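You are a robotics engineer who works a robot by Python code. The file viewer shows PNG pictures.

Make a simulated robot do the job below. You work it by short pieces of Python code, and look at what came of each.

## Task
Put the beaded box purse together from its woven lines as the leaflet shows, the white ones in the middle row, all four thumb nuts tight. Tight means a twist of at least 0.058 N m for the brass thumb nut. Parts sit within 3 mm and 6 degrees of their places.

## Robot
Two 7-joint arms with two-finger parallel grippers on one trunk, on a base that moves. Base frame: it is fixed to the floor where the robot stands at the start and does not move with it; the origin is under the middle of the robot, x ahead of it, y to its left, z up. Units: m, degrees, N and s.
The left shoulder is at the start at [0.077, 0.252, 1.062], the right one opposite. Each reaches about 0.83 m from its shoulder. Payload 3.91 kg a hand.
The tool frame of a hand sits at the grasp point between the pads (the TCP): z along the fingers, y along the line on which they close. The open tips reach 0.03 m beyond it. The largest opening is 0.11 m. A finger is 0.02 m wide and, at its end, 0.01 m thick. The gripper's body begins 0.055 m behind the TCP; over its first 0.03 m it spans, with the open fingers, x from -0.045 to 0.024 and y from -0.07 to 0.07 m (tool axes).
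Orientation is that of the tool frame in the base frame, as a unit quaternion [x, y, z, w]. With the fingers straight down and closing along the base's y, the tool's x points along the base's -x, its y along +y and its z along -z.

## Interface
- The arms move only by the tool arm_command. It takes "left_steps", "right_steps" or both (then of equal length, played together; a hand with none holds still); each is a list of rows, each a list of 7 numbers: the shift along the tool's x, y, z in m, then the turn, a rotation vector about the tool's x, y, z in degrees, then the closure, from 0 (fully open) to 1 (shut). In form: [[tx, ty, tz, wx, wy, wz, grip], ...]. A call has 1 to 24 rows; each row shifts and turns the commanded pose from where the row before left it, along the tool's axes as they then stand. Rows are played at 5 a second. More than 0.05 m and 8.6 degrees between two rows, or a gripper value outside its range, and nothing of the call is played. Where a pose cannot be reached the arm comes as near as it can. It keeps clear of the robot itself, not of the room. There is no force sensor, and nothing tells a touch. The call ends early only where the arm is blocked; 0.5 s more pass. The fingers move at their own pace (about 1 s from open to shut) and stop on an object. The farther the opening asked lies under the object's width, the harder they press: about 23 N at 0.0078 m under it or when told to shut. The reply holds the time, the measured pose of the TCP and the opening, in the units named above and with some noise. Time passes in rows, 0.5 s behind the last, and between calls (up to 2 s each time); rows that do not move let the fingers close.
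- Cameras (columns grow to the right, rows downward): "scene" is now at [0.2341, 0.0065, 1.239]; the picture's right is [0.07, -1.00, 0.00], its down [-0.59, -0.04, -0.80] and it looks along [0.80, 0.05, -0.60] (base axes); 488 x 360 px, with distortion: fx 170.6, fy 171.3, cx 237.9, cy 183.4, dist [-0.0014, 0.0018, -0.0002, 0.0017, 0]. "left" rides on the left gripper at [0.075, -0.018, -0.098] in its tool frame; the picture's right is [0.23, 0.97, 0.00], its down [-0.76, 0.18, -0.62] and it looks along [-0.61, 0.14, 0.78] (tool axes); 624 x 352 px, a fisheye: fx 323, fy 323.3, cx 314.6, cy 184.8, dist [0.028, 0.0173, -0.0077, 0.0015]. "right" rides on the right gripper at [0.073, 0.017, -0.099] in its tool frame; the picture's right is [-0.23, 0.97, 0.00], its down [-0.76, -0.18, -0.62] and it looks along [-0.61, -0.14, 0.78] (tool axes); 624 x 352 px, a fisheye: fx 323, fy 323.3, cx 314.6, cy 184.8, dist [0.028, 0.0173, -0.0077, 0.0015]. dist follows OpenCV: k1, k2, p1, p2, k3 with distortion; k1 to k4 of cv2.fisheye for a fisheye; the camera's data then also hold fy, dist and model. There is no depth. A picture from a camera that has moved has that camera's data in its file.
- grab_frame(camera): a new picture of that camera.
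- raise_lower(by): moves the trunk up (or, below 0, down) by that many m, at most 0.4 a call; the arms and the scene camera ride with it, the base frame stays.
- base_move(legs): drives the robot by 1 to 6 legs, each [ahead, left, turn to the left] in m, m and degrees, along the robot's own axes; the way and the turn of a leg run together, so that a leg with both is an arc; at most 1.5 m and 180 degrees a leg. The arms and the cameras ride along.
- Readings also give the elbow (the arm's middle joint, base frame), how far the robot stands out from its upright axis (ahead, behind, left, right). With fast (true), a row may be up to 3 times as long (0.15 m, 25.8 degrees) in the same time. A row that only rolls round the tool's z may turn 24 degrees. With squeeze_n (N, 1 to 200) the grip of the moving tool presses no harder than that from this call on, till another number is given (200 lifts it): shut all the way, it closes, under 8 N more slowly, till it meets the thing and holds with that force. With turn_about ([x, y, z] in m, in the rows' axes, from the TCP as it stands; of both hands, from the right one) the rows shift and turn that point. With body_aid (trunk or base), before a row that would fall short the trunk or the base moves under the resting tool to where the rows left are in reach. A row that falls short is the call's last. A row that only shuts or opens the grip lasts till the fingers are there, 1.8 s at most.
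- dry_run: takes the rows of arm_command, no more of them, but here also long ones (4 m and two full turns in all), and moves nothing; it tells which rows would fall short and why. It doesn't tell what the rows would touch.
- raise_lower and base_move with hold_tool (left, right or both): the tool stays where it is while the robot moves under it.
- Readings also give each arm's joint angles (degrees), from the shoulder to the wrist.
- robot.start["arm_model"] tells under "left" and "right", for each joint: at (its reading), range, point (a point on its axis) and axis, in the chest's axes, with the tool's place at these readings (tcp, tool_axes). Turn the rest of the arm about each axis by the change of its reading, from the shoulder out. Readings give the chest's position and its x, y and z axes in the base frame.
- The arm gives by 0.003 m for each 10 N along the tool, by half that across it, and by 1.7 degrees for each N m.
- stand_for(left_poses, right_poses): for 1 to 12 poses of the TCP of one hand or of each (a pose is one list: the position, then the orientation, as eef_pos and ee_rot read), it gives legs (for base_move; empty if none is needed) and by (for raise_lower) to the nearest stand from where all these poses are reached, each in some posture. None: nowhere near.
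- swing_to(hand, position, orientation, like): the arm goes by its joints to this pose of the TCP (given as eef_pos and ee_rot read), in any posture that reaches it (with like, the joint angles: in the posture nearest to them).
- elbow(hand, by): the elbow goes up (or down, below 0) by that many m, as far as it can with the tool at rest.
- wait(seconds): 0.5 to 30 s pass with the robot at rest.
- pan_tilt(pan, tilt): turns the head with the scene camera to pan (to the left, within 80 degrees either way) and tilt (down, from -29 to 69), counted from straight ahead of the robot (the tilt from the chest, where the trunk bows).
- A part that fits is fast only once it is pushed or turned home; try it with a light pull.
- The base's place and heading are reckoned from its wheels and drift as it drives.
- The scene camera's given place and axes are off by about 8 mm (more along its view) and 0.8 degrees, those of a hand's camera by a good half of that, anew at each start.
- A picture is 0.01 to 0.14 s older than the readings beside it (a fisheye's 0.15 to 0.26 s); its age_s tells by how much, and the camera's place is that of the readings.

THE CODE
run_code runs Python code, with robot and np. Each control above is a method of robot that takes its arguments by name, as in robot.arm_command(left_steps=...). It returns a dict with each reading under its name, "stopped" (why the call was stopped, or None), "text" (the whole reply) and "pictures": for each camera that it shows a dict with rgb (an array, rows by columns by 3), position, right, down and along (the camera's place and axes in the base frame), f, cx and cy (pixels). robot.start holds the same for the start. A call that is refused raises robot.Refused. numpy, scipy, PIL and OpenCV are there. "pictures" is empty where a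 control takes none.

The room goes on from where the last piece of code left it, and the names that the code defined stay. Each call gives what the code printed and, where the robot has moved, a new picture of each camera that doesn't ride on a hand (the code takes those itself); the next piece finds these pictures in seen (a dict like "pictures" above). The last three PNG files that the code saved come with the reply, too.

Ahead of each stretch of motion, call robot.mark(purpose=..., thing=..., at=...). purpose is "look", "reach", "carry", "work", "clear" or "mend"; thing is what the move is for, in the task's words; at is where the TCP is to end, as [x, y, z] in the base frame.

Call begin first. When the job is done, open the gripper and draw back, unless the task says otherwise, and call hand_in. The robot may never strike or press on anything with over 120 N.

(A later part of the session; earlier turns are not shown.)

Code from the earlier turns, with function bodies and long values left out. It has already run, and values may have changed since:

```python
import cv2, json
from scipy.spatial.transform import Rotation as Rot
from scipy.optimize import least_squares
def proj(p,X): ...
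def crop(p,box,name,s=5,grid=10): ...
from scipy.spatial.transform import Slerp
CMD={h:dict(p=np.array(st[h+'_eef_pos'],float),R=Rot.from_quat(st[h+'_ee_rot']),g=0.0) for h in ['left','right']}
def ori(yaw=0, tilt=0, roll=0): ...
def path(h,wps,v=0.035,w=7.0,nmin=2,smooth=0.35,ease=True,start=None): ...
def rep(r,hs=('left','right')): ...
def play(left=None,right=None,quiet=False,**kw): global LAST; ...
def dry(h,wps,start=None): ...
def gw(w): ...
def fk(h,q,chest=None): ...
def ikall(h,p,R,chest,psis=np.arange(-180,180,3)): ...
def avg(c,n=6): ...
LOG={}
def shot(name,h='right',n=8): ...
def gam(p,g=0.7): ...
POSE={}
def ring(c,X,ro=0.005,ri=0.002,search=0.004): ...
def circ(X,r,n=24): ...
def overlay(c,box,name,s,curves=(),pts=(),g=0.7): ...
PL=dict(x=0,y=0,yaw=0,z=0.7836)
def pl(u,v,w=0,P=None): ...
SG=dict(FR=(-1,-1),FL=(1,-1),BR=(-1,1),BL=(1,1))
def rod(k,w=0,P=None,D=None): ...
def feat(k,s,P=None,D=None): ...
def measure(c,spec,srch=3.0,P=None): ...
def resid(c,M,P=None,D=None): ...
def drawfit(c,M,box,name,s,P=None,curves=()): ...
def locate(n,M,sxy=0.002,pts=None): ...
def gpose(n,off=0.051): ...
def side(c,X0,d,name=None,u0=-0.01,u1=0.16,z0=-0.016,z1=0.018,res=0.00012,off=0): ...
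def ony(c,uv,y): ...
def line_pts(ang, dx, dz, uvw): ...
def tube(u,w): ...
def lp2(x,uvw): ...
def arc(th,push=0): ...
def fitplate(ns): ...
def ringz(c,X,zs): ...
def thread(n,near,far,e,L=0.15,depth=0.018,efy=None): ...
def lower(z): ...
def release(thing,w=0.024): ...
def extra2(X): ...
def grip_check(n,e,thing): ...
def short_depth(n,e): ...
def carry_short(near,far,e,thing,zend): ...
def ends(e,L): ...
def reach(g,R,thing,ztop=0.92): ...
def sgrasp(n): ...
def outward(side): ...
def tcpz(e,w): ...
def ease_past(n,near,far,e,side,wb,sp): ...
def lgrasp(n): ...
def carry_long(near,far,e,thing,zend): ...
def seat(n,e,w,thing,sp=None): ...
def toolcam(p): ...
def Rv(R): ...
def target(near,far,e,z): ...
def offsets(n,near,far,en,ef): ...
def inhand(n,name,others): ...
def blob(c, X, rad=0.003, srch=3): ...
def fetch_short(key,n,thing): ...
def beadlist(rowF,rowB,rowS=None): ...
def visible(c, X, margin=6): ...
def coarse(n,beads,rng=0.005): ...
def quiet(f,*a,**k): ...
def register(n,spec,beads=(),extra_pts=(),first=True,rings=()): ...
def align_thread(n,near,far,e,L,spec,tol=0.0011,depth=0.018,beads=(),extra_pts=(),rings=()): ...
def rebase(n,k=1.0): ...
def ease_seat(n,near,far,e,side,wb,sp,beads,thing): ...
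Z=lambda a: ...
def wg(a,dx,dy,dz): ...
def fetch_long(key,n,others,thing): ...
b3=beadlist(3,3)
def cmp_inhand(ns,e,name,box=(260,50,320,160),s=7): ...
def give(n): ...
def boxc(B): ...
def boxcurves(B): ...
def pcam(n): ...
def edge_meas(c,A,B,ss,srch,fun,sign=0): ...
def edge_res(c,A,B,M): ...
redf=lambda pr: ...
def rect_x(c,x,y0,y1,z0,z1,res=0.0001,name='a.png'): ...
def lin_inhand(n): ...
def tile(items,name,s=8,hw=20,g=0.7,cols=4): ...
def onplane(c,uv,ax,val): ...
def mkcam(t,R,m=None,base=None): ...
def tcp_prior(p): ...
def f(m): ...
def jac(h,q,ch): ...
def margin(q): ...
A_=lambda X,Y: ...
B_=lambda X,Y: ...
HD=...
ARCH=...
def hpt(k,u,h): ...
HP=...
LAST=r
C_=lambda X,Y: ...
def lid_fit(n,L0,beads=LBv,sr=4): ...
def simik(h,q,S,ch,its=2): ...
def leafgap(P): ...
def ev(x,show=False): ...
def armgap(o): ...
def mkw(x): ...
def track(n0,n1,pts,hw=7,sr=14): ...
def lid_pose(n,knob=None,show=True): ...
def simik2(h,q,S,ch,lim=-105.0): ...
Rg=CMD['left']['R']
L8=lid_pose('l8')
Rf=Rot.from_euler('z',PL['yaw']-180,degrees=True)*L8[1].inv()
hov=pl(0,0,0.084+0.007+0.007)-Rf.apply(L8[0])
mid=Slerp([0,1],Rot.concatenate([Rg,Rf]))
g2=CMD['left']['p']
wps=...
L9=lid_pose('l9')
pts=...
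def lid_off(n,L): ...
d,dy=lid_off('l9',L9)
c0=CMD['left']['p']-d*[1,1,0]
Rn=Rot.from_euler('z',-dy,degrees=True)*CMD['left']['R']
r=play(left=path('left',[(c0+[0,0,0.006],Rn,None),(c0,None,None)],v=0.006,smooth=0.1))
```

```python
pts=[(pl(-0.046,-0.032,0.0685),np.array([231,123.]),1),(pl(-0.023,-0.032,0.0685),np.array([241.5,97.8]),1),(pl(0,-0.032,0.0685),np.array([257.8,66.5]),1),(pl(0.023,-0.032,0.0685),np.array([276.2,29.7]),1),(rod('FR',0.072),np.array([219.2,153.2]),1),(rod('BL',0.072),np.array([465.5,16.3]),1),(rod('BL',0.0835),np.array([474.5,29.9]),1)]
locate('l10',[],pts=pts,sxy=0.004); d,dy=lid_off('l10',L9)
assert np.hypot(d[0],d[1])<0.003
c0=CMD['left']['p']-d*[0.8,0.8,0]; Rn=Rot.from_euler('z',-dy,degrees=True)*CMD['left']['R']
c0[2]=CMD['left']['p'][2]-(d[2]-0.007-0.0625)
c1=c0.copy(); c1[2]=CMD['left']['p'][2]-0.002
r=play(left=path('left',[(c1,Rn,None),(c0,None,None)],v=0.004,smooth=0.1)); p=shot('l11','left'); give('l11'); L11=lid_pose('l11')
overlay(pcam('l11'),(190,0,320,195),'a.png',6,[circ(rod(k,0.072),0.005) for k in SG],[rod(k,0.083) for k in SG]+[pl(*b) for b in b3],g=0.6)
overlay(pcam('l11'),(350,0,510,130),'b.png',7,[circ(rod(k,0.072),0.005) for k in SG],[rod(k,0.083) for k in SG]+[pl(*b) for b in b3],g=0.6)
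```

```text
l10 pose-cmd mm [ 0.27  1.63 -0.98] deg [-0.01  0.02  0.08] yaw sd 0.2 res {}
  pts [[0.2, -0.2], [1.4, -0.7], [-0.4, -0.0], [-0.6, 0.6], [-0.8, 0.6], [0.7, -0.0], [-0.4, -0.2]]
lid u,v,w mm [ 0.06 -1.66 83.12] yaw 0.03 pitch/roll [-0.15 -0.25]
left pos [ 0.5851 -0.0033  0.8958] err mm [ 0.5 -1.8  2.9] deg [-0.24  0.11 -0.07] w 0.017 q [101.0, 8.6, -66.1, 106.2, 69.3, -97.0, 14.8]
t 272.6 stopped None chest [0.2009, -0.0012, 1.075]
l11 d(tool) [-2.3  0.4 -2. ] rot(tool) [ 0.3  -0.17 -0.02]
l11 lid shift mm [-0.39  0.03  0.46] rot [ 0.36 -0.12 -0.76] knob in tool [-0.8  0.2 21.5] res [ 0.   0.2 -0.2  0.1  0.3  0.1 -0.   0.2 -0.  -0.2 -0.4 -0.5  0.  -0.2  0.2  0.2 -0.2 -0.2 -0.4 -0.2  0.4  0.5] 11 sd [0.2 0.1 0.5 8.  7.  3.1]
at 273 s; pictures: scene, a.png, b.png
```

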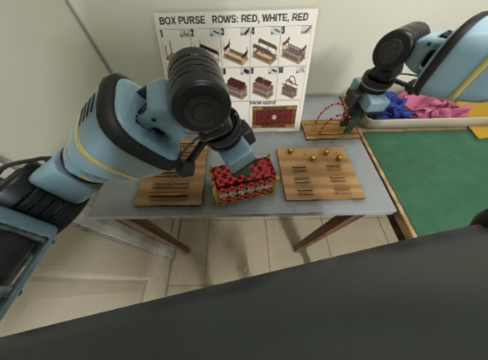

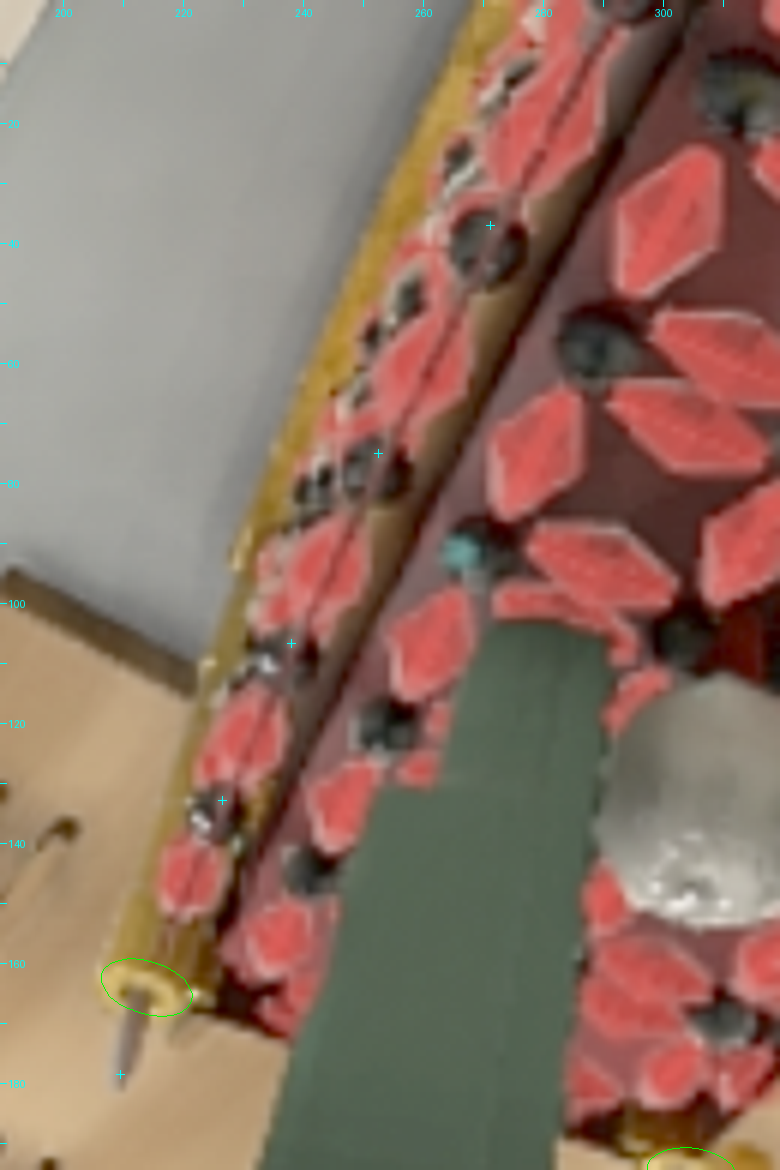

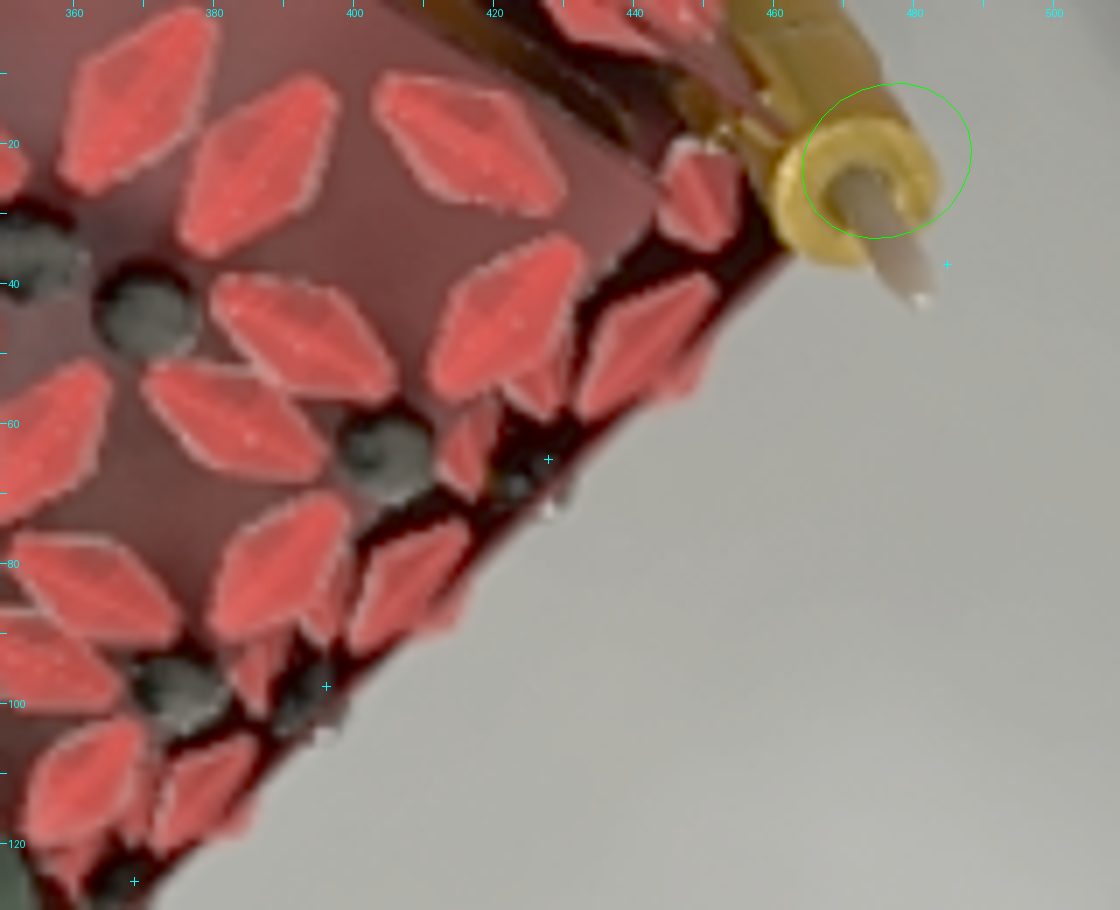

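```python
def locate2(n,pts,sz=0.004,srot=0.25):
    p=LOG[n]; t0,R0_=tcp_prior(p)
    def pose(x): return t0+x[:3],Rot.from_rotvec(x[3:])*R0_
    def f(x):
        c=mkcam(*pose(x),base=p); return np.r_[np.concatenate([(proj(c,X)[0]-uv)/s for X,uv,s in pts]),x[:2]/0.004,x[2]/sz,x[3:5]/np.radians(srot),x[5]/np.radians(.8)]
    s=least_squares(f,np.zeros(6),x_scale=1e-3); POSE[n]=pose(s.x); sd=np.sqrt(np.diag(np.linalg.inv(s.jac.T@s.jac)))
    print(n,'shift',np.round(s.x[:3]*1e3,2),np.round(np.degrees(s.x[3:]),2),'sd',np.round(sd[:3]*1e3,2),'res',np.round(s.fun[:-6],1))
D_=lambda X,Y:np.array([190+X/6-.5,Y/6-.5]); E_=lambda X,Y:np.array([350+X/7-.5,Y/7-.5])
pts11=[(pl(-0.046,-0.032,0.0685),D_(216,816),1),(pl(-0.023,-0.032,0.0685),D_(283,661),1),(pl(0,-0.032,0.0685),D_(375,472),1),(pl(0.023,-0.032,0.0685),D_(488,248),1),(rod('FR',0.072),D_(142,990),0.7),(rod('FR',0.0835),D_(116,1088),0.7),(rod('BL',0.072),E_(858,192),0.7),(rod('BL',0.0835),E_(922,303),0.7)]
locate2('l11',pts11); lid_off('l11',L11); lid_off('l11',L9)
locate2('l10',pts); lid_off('l10',L9)
sc=avg('scene',10); crop(gam(sc,0.6),(200,145,290,215),'b.png',11)
```

```text
l11 shift [-0.79  2.31  0.52] [ 0.03 -0.04  0.24] sd [0.3  0.22 0.34] res [ 0.3 -0.8  0.6 -0.6 -0.3 -0.  -0.7  0.1  0.1  1.4 -0.1 -0.6  0.5  0.5 -0.3 -0.3]
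lid u,v,w mm [-0.5  -0.68 72.26] yaw 0.08 pitch/roll [-0.38 -0.75]
lid u,v,w mm [-0.15 -0.78 72.79] yaw 0.11 pitch/roll [-0.28 -0.34]
l10 shift [0.27 2.36 0.1 ] [ 0.01 -0.01  0.23] sd [0.36 0.34 0.48] res [ 0.2 -0.2  1.4 -0.8 -0.3 -0.1 -0.6  0.6 -0.9  0.6  0.7  0.  -0.4 -0.1]
lid u,v,w mm [ 0.08 -1.67 83.16] yaw 0.04 pitch/roll [-0.14 -0.24]
scene pos sd mm [0. 0. 0.] img sd 0.7076963133028498
at 273 s; pictures: b.png
```

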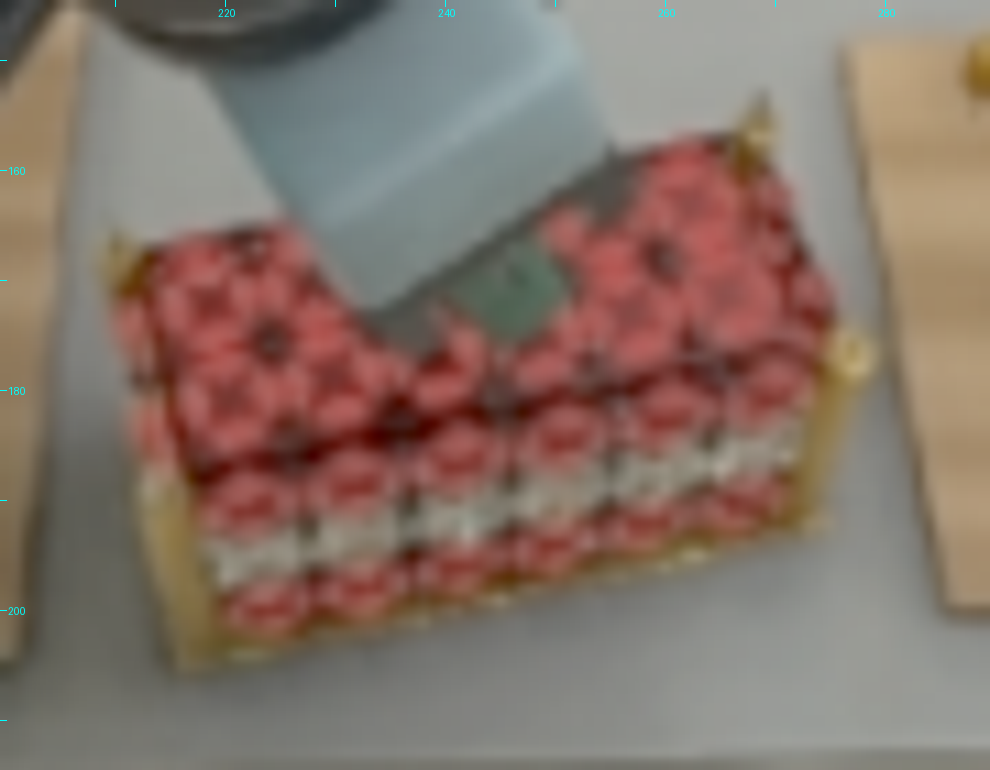

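```python
c0=CMD['left']['p']+[0,0,-0.003]+0.0004*(pl(0,1)-pl(0,0))
r=play(left=path('left',[(c0,None,None)],v=0.002)); p=shot('l12','left'); give('l12'); L12=lid_pose('l12')
def retrack(n0,n1,pts,hw=7,sr=10):
    a=LOG[n0]['rgb'].astype(np.float32); b=LOG[n1]['rgb'].astype(np.float32); out=[]
    for X,(u,v),s in pts:
        T=cv2.getRectSubPix(a,(2*hw+1,2*hw+1),(float(u),float(v))); Sx=cv2.getRectSubPix(b,(2*(hw+sr)+1,2*(hw+sr)+1),(float(u),float(v)))
        M=cv2.matchTemplate(Sx,T,cv2.TM_CCOEFF_NORMED); M2=cv2.resize(M,None,fx=8,fy=8,interpolation=cv2.INTER_CUBIC); i,j=np.unravel_index(M2.argmax(),M2.shape)
        out.append((X,np.array([u+(j+.5)/8-.5-sr,v+(i+.5)/8-.5-sr]),s))
    print('moved px',np.round([o[1]-p_[1] for o,p_ in zip(out,pts)],1).tolist()); return out
pts12=retrack('l11','l12',pts11); locate2('l12',pts12); lid_off('l12',L12)
crop(gam(p,0.6),(190,0,510,200),'a.png',4)
```

```text
left pos [ 0.5852 -0.0011  0.8895] err mm [ 0.2  0.3 -0.4] deg [-0.22 -0.3  -0.01] w 0.017 q [100.5, 8.9, -66.6, 106.7, 68.2, -96.3, 14.8]
t 273.5 stopped None chest [0.2011, -0.0011, 1.075]
l12 d(tool) [-1.   0.2  0.6] rot(tool) [-0.18 -0.38  0.06]
l12 lid shift mm [-0.54 -0.03  0.94] rot [ 0.54 -0.04 -0.86] knob in tool [-1.   0.2 22. ] res [-0.2  0.3 -0.4  0.1  0.3  0.3  0.3 -0.2 -0.1 -0.3 -0.5 -0.5  0.4 -0.2  0.1  0.2 -0.2  0.1 -0.5 -0.2  0.3  0.2] 11 sd [0.2 0.1 0.6 7.8 6.5 3.2]
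moved px [[-3.4, 5.9], [-3.4, 5.9], [-3.4, 5.8], [-3.8, 5.3], [-2.9, 5.8], [-2.8, 5.4], [3.2, 4.9], [3.6, 6.4]]
l12 shift [-0.4   1.94  0.52] [-0.09 -0.05  0.27] sd [0.28 0.21 0.32] res [ 0.5 -0.9  0.6 -0.6 -0.3 -0.1 -0.3  0.   0.   1.  -0.4  0.2  0.3  0.7 -0.3 -0.6]
lid u,v,w mm [-1.13  0.07 66.91] yaw 0.2 pitch/roll [-0.53 -0.65]
at 274 s; pictures: scene, a.png
```

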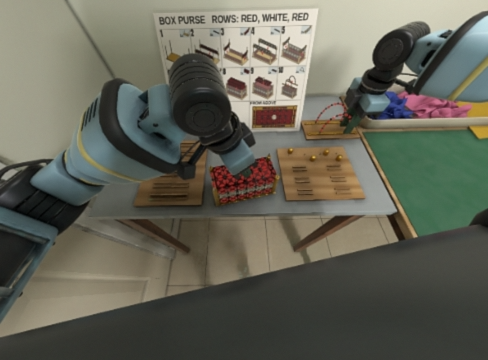

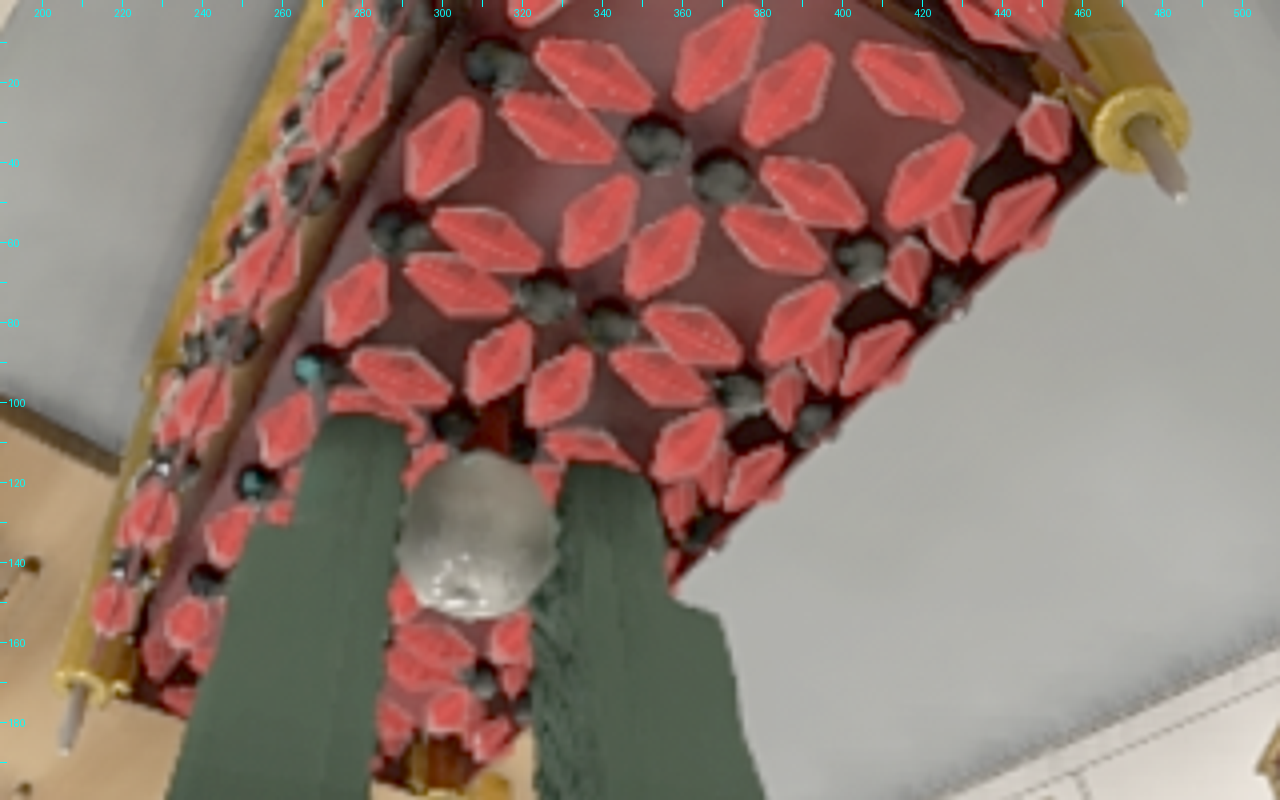

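```python
c0=CMD['left']['p']+[0,0,-0.0035]+0.0005*(pl(1,0)-pl(0,0))
r=play(left=path('left',[(c0,None,None)],v=0.002)); p=shot('l13','left'); give('l13'); L13=lid_pose('l13')
pts13=retrack('l12','l13',pts12); locate2('l13',pts13); lid_off('l13',L13)
crop(gam(p,0.6),(190,0,510,200),'a.png',4)
```

```text
left pos [ 0.5851 -0.001   0.8894] err mm [ 0.2 -0.1  3. ] deg [-0.28 -0.42 -0.16] w 0.017 q [100.4, 9.0, -66.6, 106.8, 68.1, -96.2, 14.8]
t 274.4 stopped None chest [0.2009, -0.0014, 1.075]
l13 d(tool) [-2.3 -0.  -2.5] rot(tool) [-0.22 -0.47  0.16]
l13 lid shift mm [-0.64  0.    0.91] rot [ 0.43 -0.5  -0.85] knob in tool [-0.9  0.2 21.9] res [-0.2  0.2 -0.6  0.1  0.5  0.3  0.4 -0.1 -0.1 -0.1 -0.6 -0.4  0.4 -0.1  0.2 -0.1 -0.2  0.1 -0.5  0.   0.3  0. ] 11 sd [0.3 0.1 0.6 7.7 6.5 3.2]
moved px [[-0.1, 0.6], [-0.2, 0.8], [-0.3, 0.7], [-0.2, 0.6], [-0.2, 0.8], [-0.1, 0.6], [0.6, 0.8], [0.6, 1.3]]
l13 shift [-0.38  1.7   1.21] [-0.12 -0.04  0.35] sd [0.28 0.21 0.32] res [ 0.4 -0.8  0.6 -0.7 -0.2  0.  -0.2  0.3  0.1  0.7 -0.5  0.4  0.3  0.8 -0.3 -0.9]
lid u,v,w mm [-1.21  0.09 66.43] yaw 0.24 pitch/roll [-1.02 -0.37]
at 274 s; pictures: scene, a.png
```

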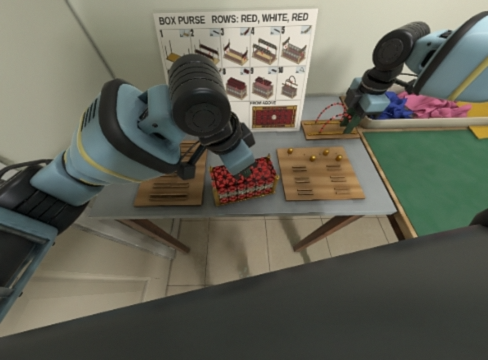

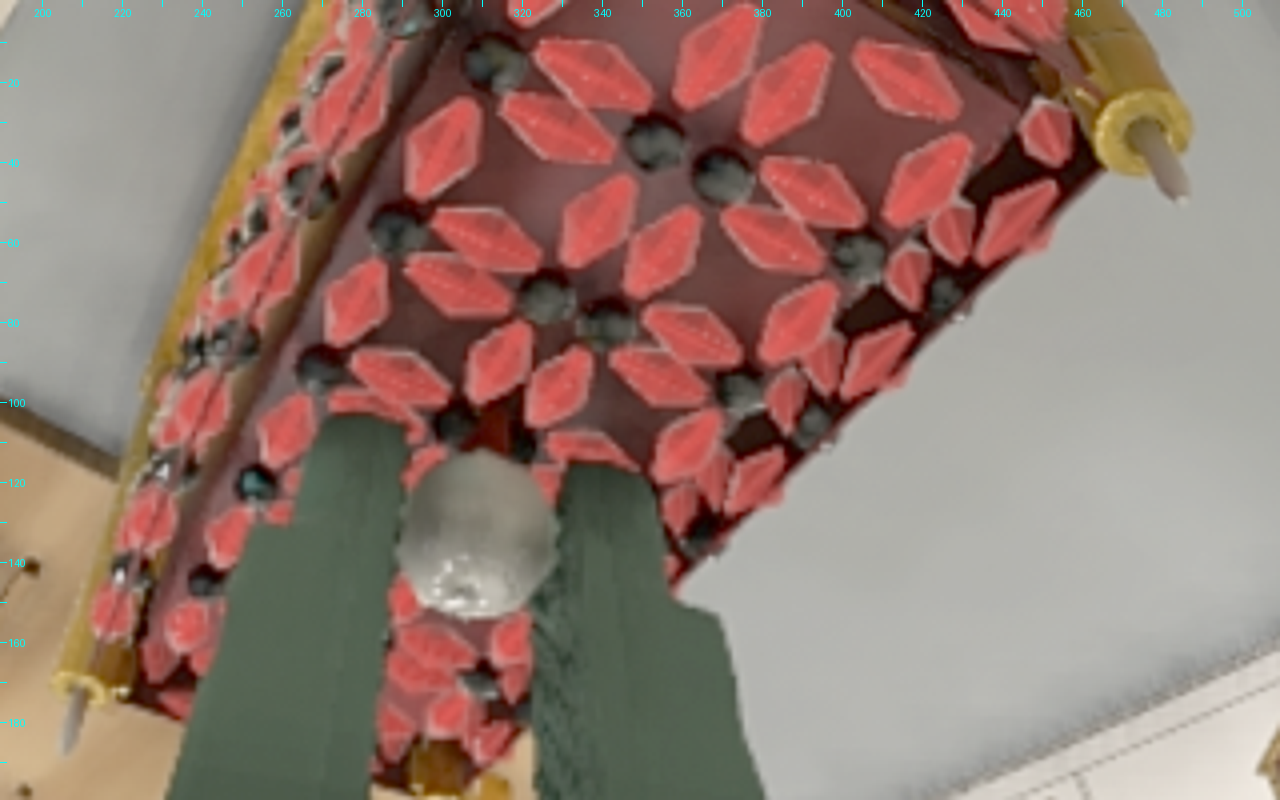

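```python
ch=(np.array(LAST['chest position']),np.array(LAST['chest axes']).T); qL=np.array(LAST['left_joint angles'])
def scan2(p,R):
    for ps,q,mg,el in ikall('left',p,R,ch,np.array([105,120,135,150,165,180,-165])):
        if q[5]<0 and q[0]>0 and mg>0:
            t,Rr,pts=fk('left',q,ch); print('   ',ps,np.round(q).astype(int),round(mg),np.round(el,2),'gap %.3f'%armgap((q,pts[3],0,pts[5],pts[1])))
for th in (35,45,55):
    print('L',th); scan2(pl(0.085,0,0.045),ori(PL['yaw']-180,th))
for yaw,th in ((11.5,65),(0,65),(-15,65),(-30,60)):
    R=ori(yaw,th); print('F',yaw,th); scan2(pl(0,-0.032,0.08)-R.apply([0,0,0.028]),R)
print('min-norm from here')
for th in (45,55):
    Rs=ori(PL['yaw']-180,th); g=pl(0.085,0,0.045)
    S=path('left',[(CMD['left']['p']+[0,0,0.03],None,None),(pl(0.09,0,0.135),ori(PL['yaw']-175,th-8),None),(pl(0.13,0,0.085),Rs,None),(g,None,None)],v=0.03,w=7)
    for k,(t,R,g_) in zip(simik2('left',qL,S,ch,-101),S): print('  ',np.round(t,3),np.round(k[0]).astype(int),np.round(k[1],3),'gap %.3f'%armgap(k))
```

```text
L 35
    105 [ 99  35 -78 116  79 -63 -11] 28 [0.41 0.46 0.96] gap -0.070
    120 [ 85  30 -62 116  73 -75 -14] 28 [0.4  0.44 0.9 ] gap -0.047
    135 [ 74  23 -48 116  66 -88 -19] 27 [0.38 0.4  0.84] gap -0.009
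    150 [ 65  14 -36 116  59 -99 -25] 16 [0.36 0.35 0.8 ] gap 0.041
    165 [  59    4  -27  116   49 -110  -33] 5 [0.34 0.29 0.78] gap 0.088
L 45
    105 [ 95  39 -77 117  81 -52 -17] 27 [0.39 0.48 0.94] gap -0.087
    120 [ 81  34 -60 117  76 -65 -20] 27 [0.37 0.45 0.88] gap -0.063
    135 [ 70  27 -45 117  70 -78 -24] 27 [0.35 0.41 0.83] gap -0.024
    150 [ 61  17 -34 117  64 -90 -29] 25 [0.34 0.36 0.79] gap 0.027
    165 [  55    6  -24  117   56 -101  -36] 14 [0.32 0.3  0.77] gap 0.088
    180 [  51   -5  -15  117   46 -111  -45] 4 [0.31 0.23 0.76] gap 0.110
L 55
    105 [ 91  42 -76 117  87 -42 -26] 27 [0.37 0.49 0.93] gap -0.098
    120 [ 76  37 -58 117  81 -55 -28] 27 [0.35 0.46 0.87] gap -0.074
    135 [ 65  29 -43 117  76 -68 -31] 27 [0.33 0.42 0.82] gap -0.034
    150 [ 57  19 -31 117  70 -80 -35] 27 [0.31 0.37 0.78] gap 0.018
    165 [ 51   8 -21 117  63 -92 -40] 23 [0.3  0.31 0.76] gap 0.079
    180 [  48   -4  -12  117   55 -104  -47] 11 [0.29 0.24 0.75] gap 0.111
    -165 [  46  -16   -4  117   45 -114  -56] 1 [0.29 0.18 0.76] gap 0.124
F 11.5 65
    165 [  51  -11  -73  120  -50 -106   48] 9 [0.3  0.18 0.76] gap 0.123
    180 [ 38 -15 -67 120 -58 -95  40] 8 [0.24 0.15 0.75] gap 0.131
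    -165 [ 27 -21 -62 120 -65 -83  34] 2 [0.18 0.11 0.76] gap 0.133
F 0 65
    135 [  74    0  -84  127  -23 -113   67] 2 [0.4  0.26 0.82] gap 0.084
    150 [  62   -2  -77  127  -33 -107   54] 8 [0.35 0.24 0.78] gap 0.102
    165 [ 49  -5 -70 127 -42 -98  42] 17 [0.29 0.21 0.75] gap 0.119
    180 [ 37 -10 -64 127 -48 -89  33] 13 [0.23 0.17 0.74] gap 0.130
    -165 [ 25 -17 -59 127 -53 -78  24] 6 [0.17 0.13 0.75] gap 0.133
F -15 65
    105 [ 100   10  -99  134    0 -102   88] 10 [0.47 0.33 0.93] gap 0.028
    120 [  86   11  -90  134   -8 -101   74] 10 [0.43 0.33 0.87] gap 0.046
    135 [ 73   9 -80 134 -15 -98  60] 10 [0.39 0.31 0.81] gap 0.067
    150 [ 60   6 -72 134 -21 -94  46] 10 [0.33 0.28 0.77] gap 0.092
    165 [ 47   1 -64 134 -26 -88  33] 10 [0.28 0.25 0.75] gap 0.114
    180 [ 36  -6 -57 134 -30 -81  20] 10 [0.22 0.2  0.74] gap 0.128
    -165 [ 25 -13 -52 134 -32 -74   8] 10 [0.17 0.15 0.75] gap 0.133
F -30 60
    105 [100  19 -93 137  10 -83  76] 7 [0.46 0.38 0.94] gap -0.009
    120 [ 85  19 -82 137   7 -85  62] 7 [0.42 0.37 0.87] gap 0.015
    135 [ 72  16 -71 137   4 -86  47] 7 [0.38 0.35 0.82] gap 0.040
    150 [ 59  10 -61 137   0 -87  33] 7 [0.33 0.31 0.77] gap 0.078
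    165 [ 48   3 -53 137  -3 -86  19] 7 [0.28 0.26 0.75] gap 0.109
    180 [ 37  -6 -47 137  -7 -85   4] 7 [0.23 0.2  0.74] gap 0.126
    -165 [ 28 -15 -42 137  -9 -83 -10] 7 [0.19 0.14 0.75] gap 0.133
min-norm from here
   [ 0.585 -0.001  0.896] [101   9 -66 106  69 -97  15] [0.482 0.326 0.956] gap 0.019
   [0.583 0.008 0.913] [102  10 -64 108  71 -98  15] [0.481 0.334 0.962] gap 0.010
   [0.579 0.031 0.917] [ 99  16 -61 113  72 -93  10] [0.465 0.368 0.949] gap -0.007
   [0.575 0.057 0.918] [ 95  23 -57 118  74 -88   3] [0.441 0.403 0.934] gap -0.016
   [0.57  0.081 0.913] [ 90  29 -53 121  77 -83  -4] [0.413 0.433 0.918] gap -0.045
   [0.567 0.101 0.895] [ 85  34 -51 122  79 -78 -12] [0.385 0.454 0.903] gap -0.066
   [0.564 0.113 0.873] [ 80  37 -50 121  81 -73 -20] [0.36  0.466 0.889] gap -0.078
   [0.566 0.104 0.853] [ 78  36 -51 120  79 -71 -22] [0.357 0.459 0.879] gap -0.071
   [0.57  0.084 0.835] [ 77  33 -53 118  75 -70 -21] [0.363 0.445 0.868] gap -0.057
   [0.571 0.077 0.829] [ 76  32 -54 117  74 -69 -21] [0.364 0.439 0.865] gap -0.051
   [ 0.585 -0.001  0.896] [101   9 -66 106  69 -97  15] [0.482 0.326 0.956] gap 0.019
   [0.584 0.006 0.914] [102  10 -64 108  71 -97  15] [0.482 0.333 0.962] gap 0.011
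   [0.581 0.023 0.917] [ 99  15 -61 113  71 -93  11] [0.466 0.363 0.947] gap -0.003
   [0.577 0.042 0.918] [ 94  21 -57 118  72 -87   6] [0.445 0.393 0.93 ] gap -0.010
   [0.574 0.061 0.918] [ 90  26 -54 121  74 -81   0] [0.42  0.42  0.914] gap -0.032
   [0.571 0.08  0.915] [ 84  31 -50 123  77 -75  -8] [0.391 0.444 0.899] gap -0.056
   [0.567 0.098 0.898] [ 79  36 -47 123  80 -69 -16] [0.362 0.461 0.886] gap -0.073
   [0.564 0.113 0.875] [ 73  39 -46 121  85 -65 -26] [0.335 0.472 0.874] gap -0.084
   [0.566 0.105 0.853] [ 71  38 -47 120  83 -63 -29] [0.331 0.466 0.862] gap -0.078
   [0.57  0.084 0.835] [ 71  35 -50 118  80 -61 -29] [0.336 0.451 0.852] gap -0.063
   [0.571 0.077 0.829] [ 70  33 -50 117  79 -61 -29] [0.338 0.445 0.848] gap -0.057
at 274 s; pictures: none, as the robot has not moved
```

```python
c0=CMD['left']['p'].copy(); R0l=CMD['left']['R']
for P_,Rp_,via in (([0.76,0.13,1.25],ori(-30,45),[0.68,0.0,1.03]),([0.76,0.16,1.22],ori(-45,40),[0.68,-0.01,1.03]),([0.74,0.10,1.28],ori(-45,45),[0.66,-0.02,1.03])):
    mid=Slerp([0,1],Rot.concatenate([R0l,Rp_]))
    wps=[(c0+[0.002,0,0.035],None,None),(np.array(via),mid(0.15),None),(np.array(P_),Rp_,None)]
    S=path('left',wps,v=0.04,w=7); print(P_)
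    for k,(t,R,g_) in zip(simik2('left',qL,S,ch,-101),S): print('  ',np.round(t,3),np.round(k[0]).astype(int),np.round(k[1],3),'wrist',np.round(k[3],2),'gap %.3f leaf %.3f'%(armgap(k),leafgap(t+R.apply(HP))))
```

```text
[0.76, 0.13, 1.25]
   [ 0.586 -0.001  0.899] [101   8 -66 106  69 -97  15] [0.482 0.325 0.958] wrist [0.56 0.05 1.08] gap 0.018 leaf 0.178
   [ 0.597 -0.001  0.931] [105   7 -63 103  72 -99  14] [0.49  0.319 0.977] wrist [0.57 0.05 1.11] gap 0.017 leaf 0.182
   [ 0.621 -0.001  0.961] [ 108    6  -61   98   73 -100   12] [0.496 0.312 0.998] wrist [0.59 0.06 1.14] gap 0.021 leaf 0.176
   [ 0.646 -0.     0.99 ] [ 112    4  -59   92   74 -100   10] [0.501 0.304 1.019] wrist [0.61 0.06 1.17] gap 0.030 leaf 0.168
   [0.67  0.001 1.02 ] [ 115    2  -57   85   75 -100    7] [0.505 0.295 1.041] wrist [0.63 0.06 1.2 ] gap 0.041 leaf 0.161
   [0.687 0.012 1.051] [ 118    3  -55   82   75 -100    7] [0.505 0.298 1.058] wrist [0.64 0.07 1.22] gap 0.044 leaf 0.161
   [0.699 0.031 1.083] [120   4 -53  81  74 -99   9] [0.504 0.308 1.072] wrist [0.64 0.1  1.25] gap 0.041 leaf 0.167
   [0.711 0.05  1.115] [123   6 -51  80  74 -99  10] [0.501 0.317 1.087] wrist [0.64 0.12 1.28] gap 0.041 leaf 0.174
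   [0.722 0.069 1.146] [125   7 -49  78  73 -98  11] [0.498 0.324 1.103] wrist [0.64 0.14 1.3 ] gap 0.045 leaf 0.181
   [0.734 0.088 1.178] [128   8 -47  75  72 -98  12] [0.495 0.33  1.119] wrist [0.64 0.16 1.33] gap 0.042 leaf 0.188
   [0.746 0.106 1.21 ] [131   9 -46  71  70 -97  12] [0.49  0.333 1.136] wrist [0.64 0.18 1.35] gap 0.040 leaf 0.195
   [0.756 0.124 1.239] [134   9 -45  67  69 -95  12] [0.486 0.334 1.152] wrist [0.64 0.19 1.38] gap 0.040 leaf 0.201
   [0.76 0.13 1.25] [135   9 -44  66  68 -95  12] [0.484 0.334 1.158] wrist [0.64 0.2  1.38] gap 0.041 leaf 0.204
[0.76, 0.16, 1.22]
   [ 0.586 -0.001  0.899] [101   8 -66 106  69 -97  15] [0.482 0.325 0.958] wrist [0.56 0.05 1.08] gap 0.018 leaf 0.178
   [ 0.597 -0.002  0.931] [105   7 -63 103  72 -99  14] [0.49  0.318 0.978] wrist [0.57 0.05 1.11] gap 0.018 leaf 0.182
   [ 0.621 -0.004  0.961] [ 108    5  -61   97   74 -100   12] [0.497 0.309 0.999] wrist [0.59 0.05 1.14] gap 0.024 leaf 0.176
   [ 0.646 -0.007  0.99 ] [ 112    3  -59   90   75 -100    9] [0.503 0.298 1.021] wrist [0.61 0.05 1.17] gap 0.035 leaf 0.168
   [ 0.67  -0.007  1.019] [ 116    1  -57   83   76 -100    5] [0.506 0.286 1.043] wrist [0.64 0.05 1.2 ] gap 0.049 leaf 0.160
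   [0.687 0.006 1.048] [ 118    1  -55   80   76 -100    3] [0.506 0.29  1.06 ] wrist [0.65 0.07 1.22] gap 0.050 leaf 0.159
   [0.699 0.031 1.075] [ 120    4  -53   79   77 -100    3] [0.504 0.305 1.071] wrist [0.65 0.1  1.25] gap 0.043 leaf 0.162
   [0.711 0.055 1.103] [ 122    6  -50   77   77 -100    2] [0.501 0.318 1.083] wrist [0.66 0.13 1.27] gap 0.038 leaf 0.165
   [0.722 0.08  1.13 ] [ 124    8  -48   75   78 -100    1] [0.498 0.329 1.095] wrist [0.66 0.16 1.29] gap 0.038 leaf 0.169
   [0.734 0.105 1.158] [126   9 -46  72  78 -99  -1] [0.494 0.338 1.109] wrist [0.66 0.18 1.32] gap 0.034 leaf 0.172
   [0.745 0.129 1.186] [129  10 -44  67  78 -99  -3] [0.49  0.345 1.124] wrist [0.67 0.21 1.34] gap 0.029 leaf 0.176
   [0.756 0.152 1.211] [131  11 -43  63  78 -98  -5] [0.485 0.348 1.139] wrist [0.67 0.24 1.36] gap 0.026 leaf 0.179
   [0.76 0.16 1.22] [132  11 -43  61  77 -98  -6] [0.483 0.349 1.145] wrist [0.67 0.25 1.37] gap 0.026 leaf 0.181
[0.74, 0.1, 1.28]
   [ 0.586 -0.001  0.9  ] [101   8 -66 106  70 -97  15] [0.482 0.325 0.958] wrist [0.56 0.05 1.08] gap 0.018 leaf 0.178
   [ 0.596 -0.003  0.933] [105   7 -63 103  72 -99  15] [0.49  0.317 0.978] wrist [0.57 0.05 1.11] gap 0.019 leaf 0.184
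   [ 0.617 -0.009  0.966] [ 109    5  -61   98   74 -100   13] [0.498 0.306 1.   ] wrist [0.59 0.05 1.14] gap 0.027 leaf 0.182
   [ 0.639 -0.014  0.998] [ 112    2  -59   92   75 -100   10] [0.503 0.293 1.023] wrist [0.61 0.04 1.18] gap 0.039 leaf 0.178
   [ 0.658 -0.015  1.031] [ 116    0  -57   85   76 -101    8] [0.507 0.284 1.047] wrist [0.62 0.05 1.21] gap 0.051 leaf 0.176
   [ 0.671 -0.003  1.065] [ 119    1  -54   83   76 -100    8] [0.506 0.29  1.063] wrist [0.63 0.07 1.24] gap 0.051 leaf 0.181
   [0.682 0.013 1.1  ] [ 121    3  -51   82   77 -100    7] [0.505 0.298 1.079] wrist [0.63 0.09 1.27] gap 0.051 leaf 0.188
   [0.693 0.03  1.134] [ 124    4  -48   79   77 -100    7] [0.503 0.305 1.096] wrist [0.63 0.11 1.3 ] gap 0.054 leaf 0.196
   [0.704 0.046 1.168] [ 127    4  -46   76   77 -100    5] [0.5   0.31  1.114] wrist [0.64 0.13 1.32] gap 0.060 leaf 0.203
   [0.715 0.063 1.203] [130   5 -44  71  77 -99   4] [0.496 0.313 1.132] wrist [0.64 0.15 1.35] gap 0.058 leaf 0.210
   [0.726 0.079 1.237] [134   5 -42  66  77 -98   2] [0.491 0.314 1.152] wrist [0.64 0.17 1.38] gap 0.058 leaf 0.218
   [0.736 0.095 1.269] [137   5 -41  61  76 -97   0] [0.485 0.313 1.172] wrist [0.64 0.19 1.41] gap 0.061 leaf 0.224
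   [0.74 0.1  1.28] [138   5 -41  58  76 -96  -1] [0.482 0.312 1.18 ] wrist [0.64 0.19 1.41] gap 0.062 leaf 0.227
at 274 s; pictures: none, as the robot has not moved
```

```python
robot.mark(purpose='clear',thing='lid',at=[0.73,0.10,1.32])
c0=CMD['left']['p']+[0,0,0.002]
r=play(left=[(c0,CMD['left']['R'],gw(0.028))]*2); p=shot('l14','left'); L14=lid_pose('l14')
pts14=retrack('l13','l14',pts13); locate2('l14',pts14); d,dy=lid_off('l14',L14)
crop(gam(p,0.6),(190,0,510,200),'a.png',4)
assert np.hypot(d[0],d[1])<0.0022 and d[2]<0.069
Rp_=ori(-45,47); mid=Slerp([0,1],Rot.concatenate([CMD['left']['R'],Rp_]))
wps=[(c0+[0.001,0,0.035],None,None),(np.array([0.66,-0.02,1.03]),mid(0.15),None),(np.array([0.73,0.10,1.32]),Rp_,None)]
dry('left',wps); r=play(left=path('left',wps,v=0.04,w=7)); print(r['left_elbow'])
if r['stopped']: CMD['left']['p']=np.array(r['left_eef_pos']); CMD['left']['R']=Rot.from_quat(r['left_ee_rot'])
SC_l=avg('scene',10); crop(gam(SC_l,0.6),(200,145,290,215),'b.png',11)
p=shot('h1'); overlay(pcam('h1'),(150,0,450,260),'c.png',4,[circ(hpt('front',-0.075,0),0.005),circ(hpt('back',-0.075,0),0.005)],[hpt(k,*x) for x in ARCH for k in HD],g=0.7); rep(r)
```

```text
left pos [ 0.5858 -0.0016  0.89  ] err mm [ 0.9 -0.7  1.6] deg [-0.09 -0.51  0.03] w 0.0285 q [100.5, 9.0, -66.5, 106.6, 68.2, -96.3, 14.6]
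t 275.0 stopped None chest [0.2013, -0.001, 1.0749]
l14 lid shift mm [-0.95 -2.15  0.87] rot [ 1.09 -0.73 -0.54] knob in tool [-1.2 -1.8 21.8] res [ 0.2 -0.1 -0.2 -0.2  0.3  0.4  0.3  0.1  0.   0.1 -0.3 -0.2  0.  -0.4 -0.1  0.4 12.5  0.2 -0.5 -0.1] 10 sd [ 0.2  0.2  0.6 10.3  6.4  4. ]
moved px [[-3.1, 0.4], [-3.6, 0.4], [-3.7, -0.2], [-4.3, 0.2], [-3.2, 0.2], [-2.7, 0.3], [-4.7, -0.9], [-4.8, -1.3]]
l14 shift [-0.08  1.89  0.13] [-0.02 -0.05  0.29] sd [0.28 0.21 0.32] res [ 0.3 -1.   0.7 -1.  -0.4  0.4 -0.4  0.2  0.6  0.8 -0.7  0.2  0.4  0.7 -0.3 -0.6]
lid u,v,w mm [-1.11 -0.3  66.57] yaw -0.26 pitch/roll [-1.22 -0.73]
every row is in reach
left pos [0.7277 0.0998 1.3207] err mm [-2.3 -0.2  0.7] deg [0.46 0.   0.05] w 0.0278 q [143.8, 3.1, -38.1, 52.7, 76.0, -97.8, -1.9]
t 278.2 stopped None chest [0.2029, -0.0015, 1.0727]
[0.4757, 0.2995, 1.2076]
scene pos sd mm [0. 0. 0.] img sd 0.707660873589634
left pos [0.7277 0.0998 1.3207] err mm [-2.3 -0.2  0.7] deg [0.46 0.   0.05] w 0.0278 q [143.8, 3.1, -38.1, 52.7, 76.0, -97.8, -1.9]
right pos [ 0.7723 -0.3417  0.8366] err mm [-2.6  1.8 -0.9] deg [-0.24  0.24  0.34] w 0.0216 q [122.3, 59.4, -96.0, 82.5, 90.8, -84.3, -57.0]
t 278.2 stopped None chest [0.2029, -0.0015, 1.0727]
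at 278 s; pictures: scene, a.png, b.png, c.png
```

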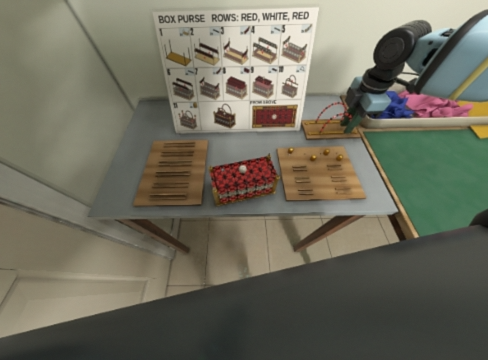

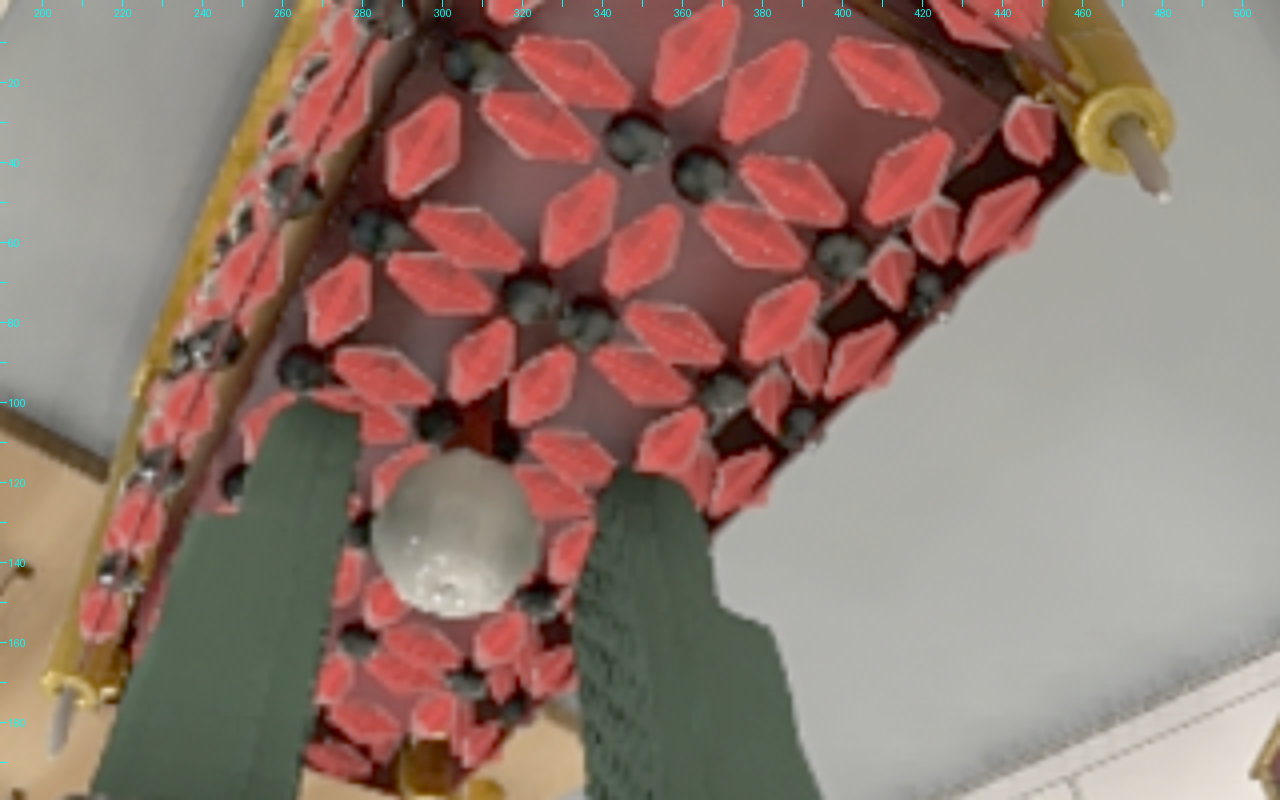

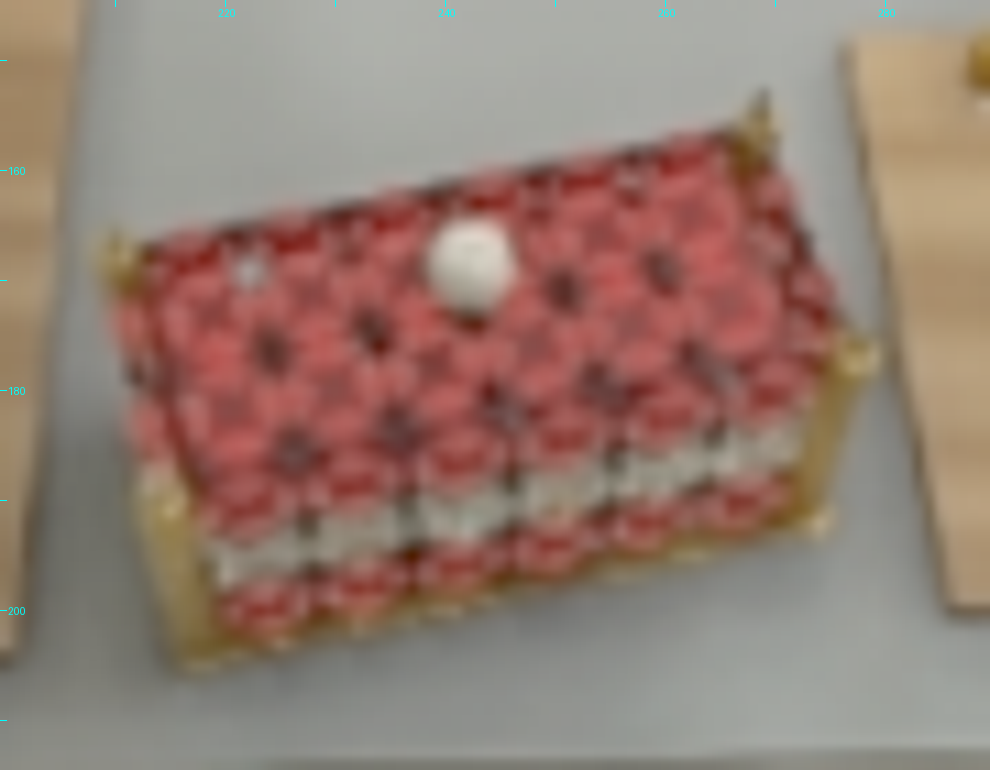

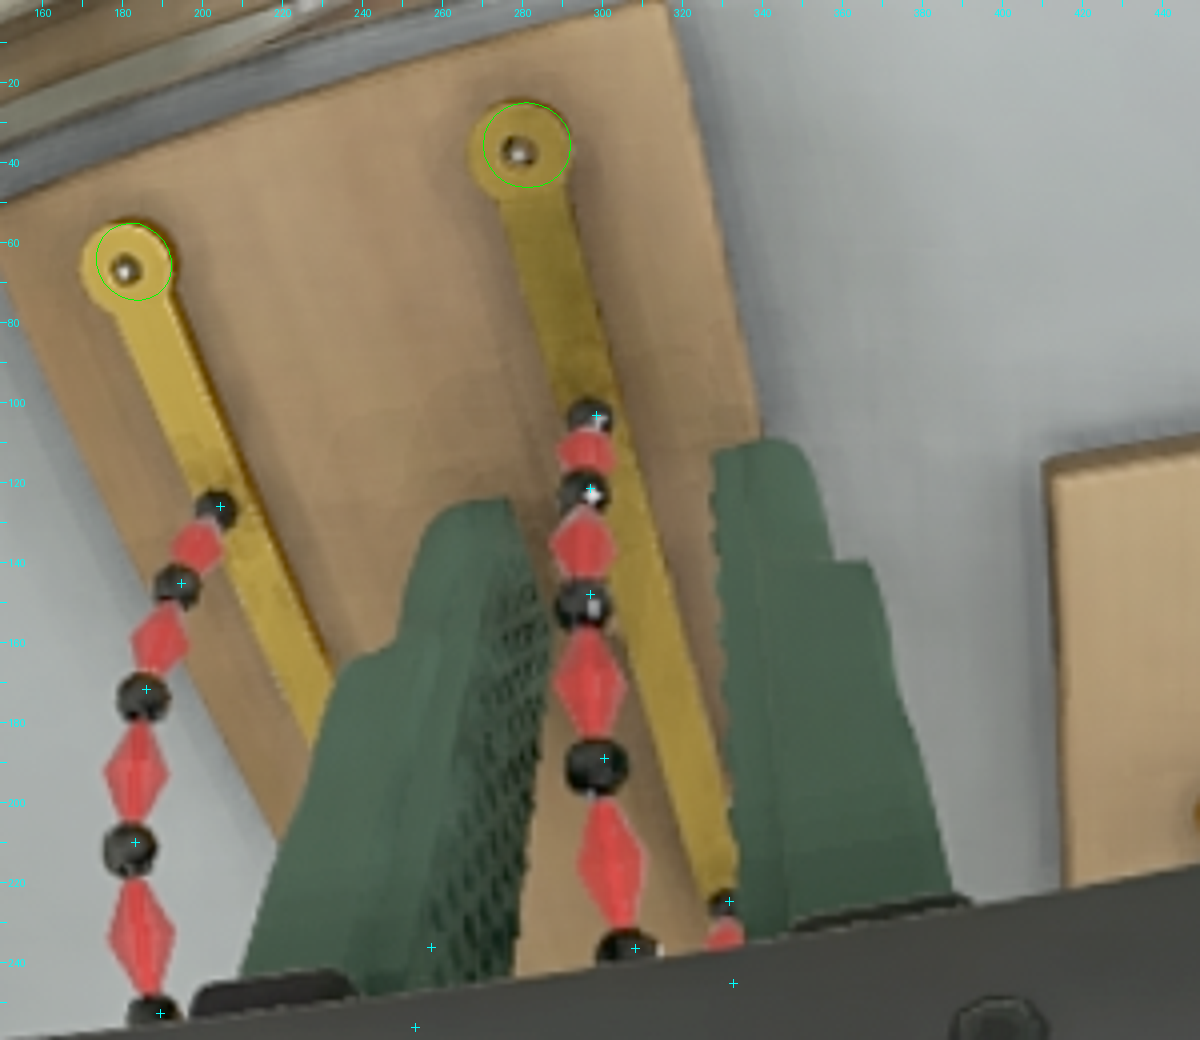

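```python
darkf=lambda pr:-pr.sum(1)
def dblob(c,X,rad=0.00285,srch=3):
    # dark, colourless disc against red / brass / wood
    uv=proj(c,X)[0]; rp=rad/np.linalg.norm(X-c['position'])*323; img=c['rgb'].astype(np.float32); f=np.clip(img[...,0]-img[...,2],-10,45)+0.15*np.minimum(img[...,0],110)
    s=5; n=int((rp+srch+2.5)*s); g=np.arange(-n,n+1)/s
    P=cv2.remap(f,(uv[0]+g[None,:]+0*g[:,None]).astype(np.float32),(uv[1]+g[:,None]+0*g[None,:]).astype(np.float32),cv2.INTER_LINEAR)
    m=int((rp+2)*s); t=np.arange(-m,m+1)/s; r=np.hypot(t[:,None],t[None,:]); T=((r-rp)*np.exp(-(r-rp)**2/(2*0.9**2))).astype(np.float32); T-=T.mean()
    M=cv2.matchTemplate(P,T,cv2.TM_CCORR); i,j=np.unravel_index(M.argmax(),M.shape); return uv+[g[j+m],g[i+m]]
HB=[np.array([u,0,h]) for u,h in ARCH]; HE=np.array([-0.075,0,0])
def hprior(k,n):
    t,R=tcp_prior(LOG[n]); return R.inv().apply(HD[k]['c']-t),R.inv()*Rot.from_euler('z',HD[k]['yaw'],degrees=True)
brassf=lambda pr:(pr[:,1]-pr[:,2])/(pr[:,1]+pr[:,2]+1)
def hfit(n,H0,idx=(0,1,2,3),edges=(-0.066,-0.047),sp=(0.003,0.003,0.0015,0.01,0.01,0.02),eye=None,quiet_=False):
    tc=toolcam(LOG[n]); H=H0
    for it in range(2):
        W=lambda P,H=H:H[0]+H[1].apply(P)
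        uv=[dblob(tc,W(HB[i]),srch=4 if it==0 else 1.5) for i in idx]
        ue=eye if eye is not None else ring(tc,W(HE),ro=0.006,ri=0.002,search=0.003 if it==0 else 0.001)[1]
        E=[(np.array([a,s_*0.00375,0]),np.array([b,s_*0.00375,0])) for s_ in (-1,1) for a,b in [edges]]
        MM=[edge_meas(tc,W(A),W(B),np.linspace(0,1,6),3.5 if it==0 else 2,brassf) for A,B in E]
        def pose(x): return H0[0]+x[:3],Rot.from_rotvec(x[3:])*H0[1]
        def f(x):
            Hh=pose(x); Wf=lambda P:Hh[0]+Hh[1].apply(P)
            return np.r_[((proj(tc,[Wf(HB[i]) for i in idx])-uv)/0.5).ravel(),(proj(tc,Wf(HE))[0]-ue)/0.4,np.concatenate([edge_res(tc,Wf(A),Wf(B),M) for (A,B),M in zip(E,MM)])/0.8,x/np.array(sp)]
        s=least_squares(f,np.zeros(6),x_scale=1e-3,loss='soft_l1'); H=pose(s.x)
    e0=H[0]+H[1].apply(HE); e1=H[0]+H[1].apply(-HE); ap=H[0]+H[1].apply(HB[5])
    if not quiet_: print(n,'near',np.round(e0*1e3,2),'far',np.round(e1*1e3,2),'apex',np.round(ap*1e3,2),'res',np.round(s.fun[:-6],1))
    return H
def hdraw(n,H,name,box=(240,0,360,240),s=4):
    W=lambda P:H[0]+H[1].apply(P)
    return overlay(toolcam(LOG[n]),box,name,s,[circ(W(HE),0.006),circ(W(HE),0.002)]+[W(np.linspace([-0.07,y,0],[0.07,y,0],15)) for y in (-0.00375,0.00375)],[W(b) for b in HB],g=0.7)
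H1=hfit('h1',hprior('front','h1'),idx=(0,1,2,3,10)); hdraw('h1',H1,'a.png')
yo=(H1[0]+H1[1].apply(HB[2]))[1]; ya=np.degrees(np.arctan2(*(-H1[1].apply([1,0,0]))[[1,0]])); print('y off',yo,'yaw',ya)
```

```text
h1 near [42.78 -2.87 49.36] far [-107.21   -2.73   49.14] apex [-32.11  -2.81 -23.65] res [ 0.2  0.9  0.7  0.4 -0.4 -1.6  0.2  0.4 -0.1 -0.1  0.1 -0.6 -0.9 -0.5 -0.5 -1.2 -1.2 -0.6  1.8  1.3  1.1  1.5  1.3  1.1]
y off -0.0028400938325716337 yaw -0.053719613860315464
at 278 s; pictures: a.png
```

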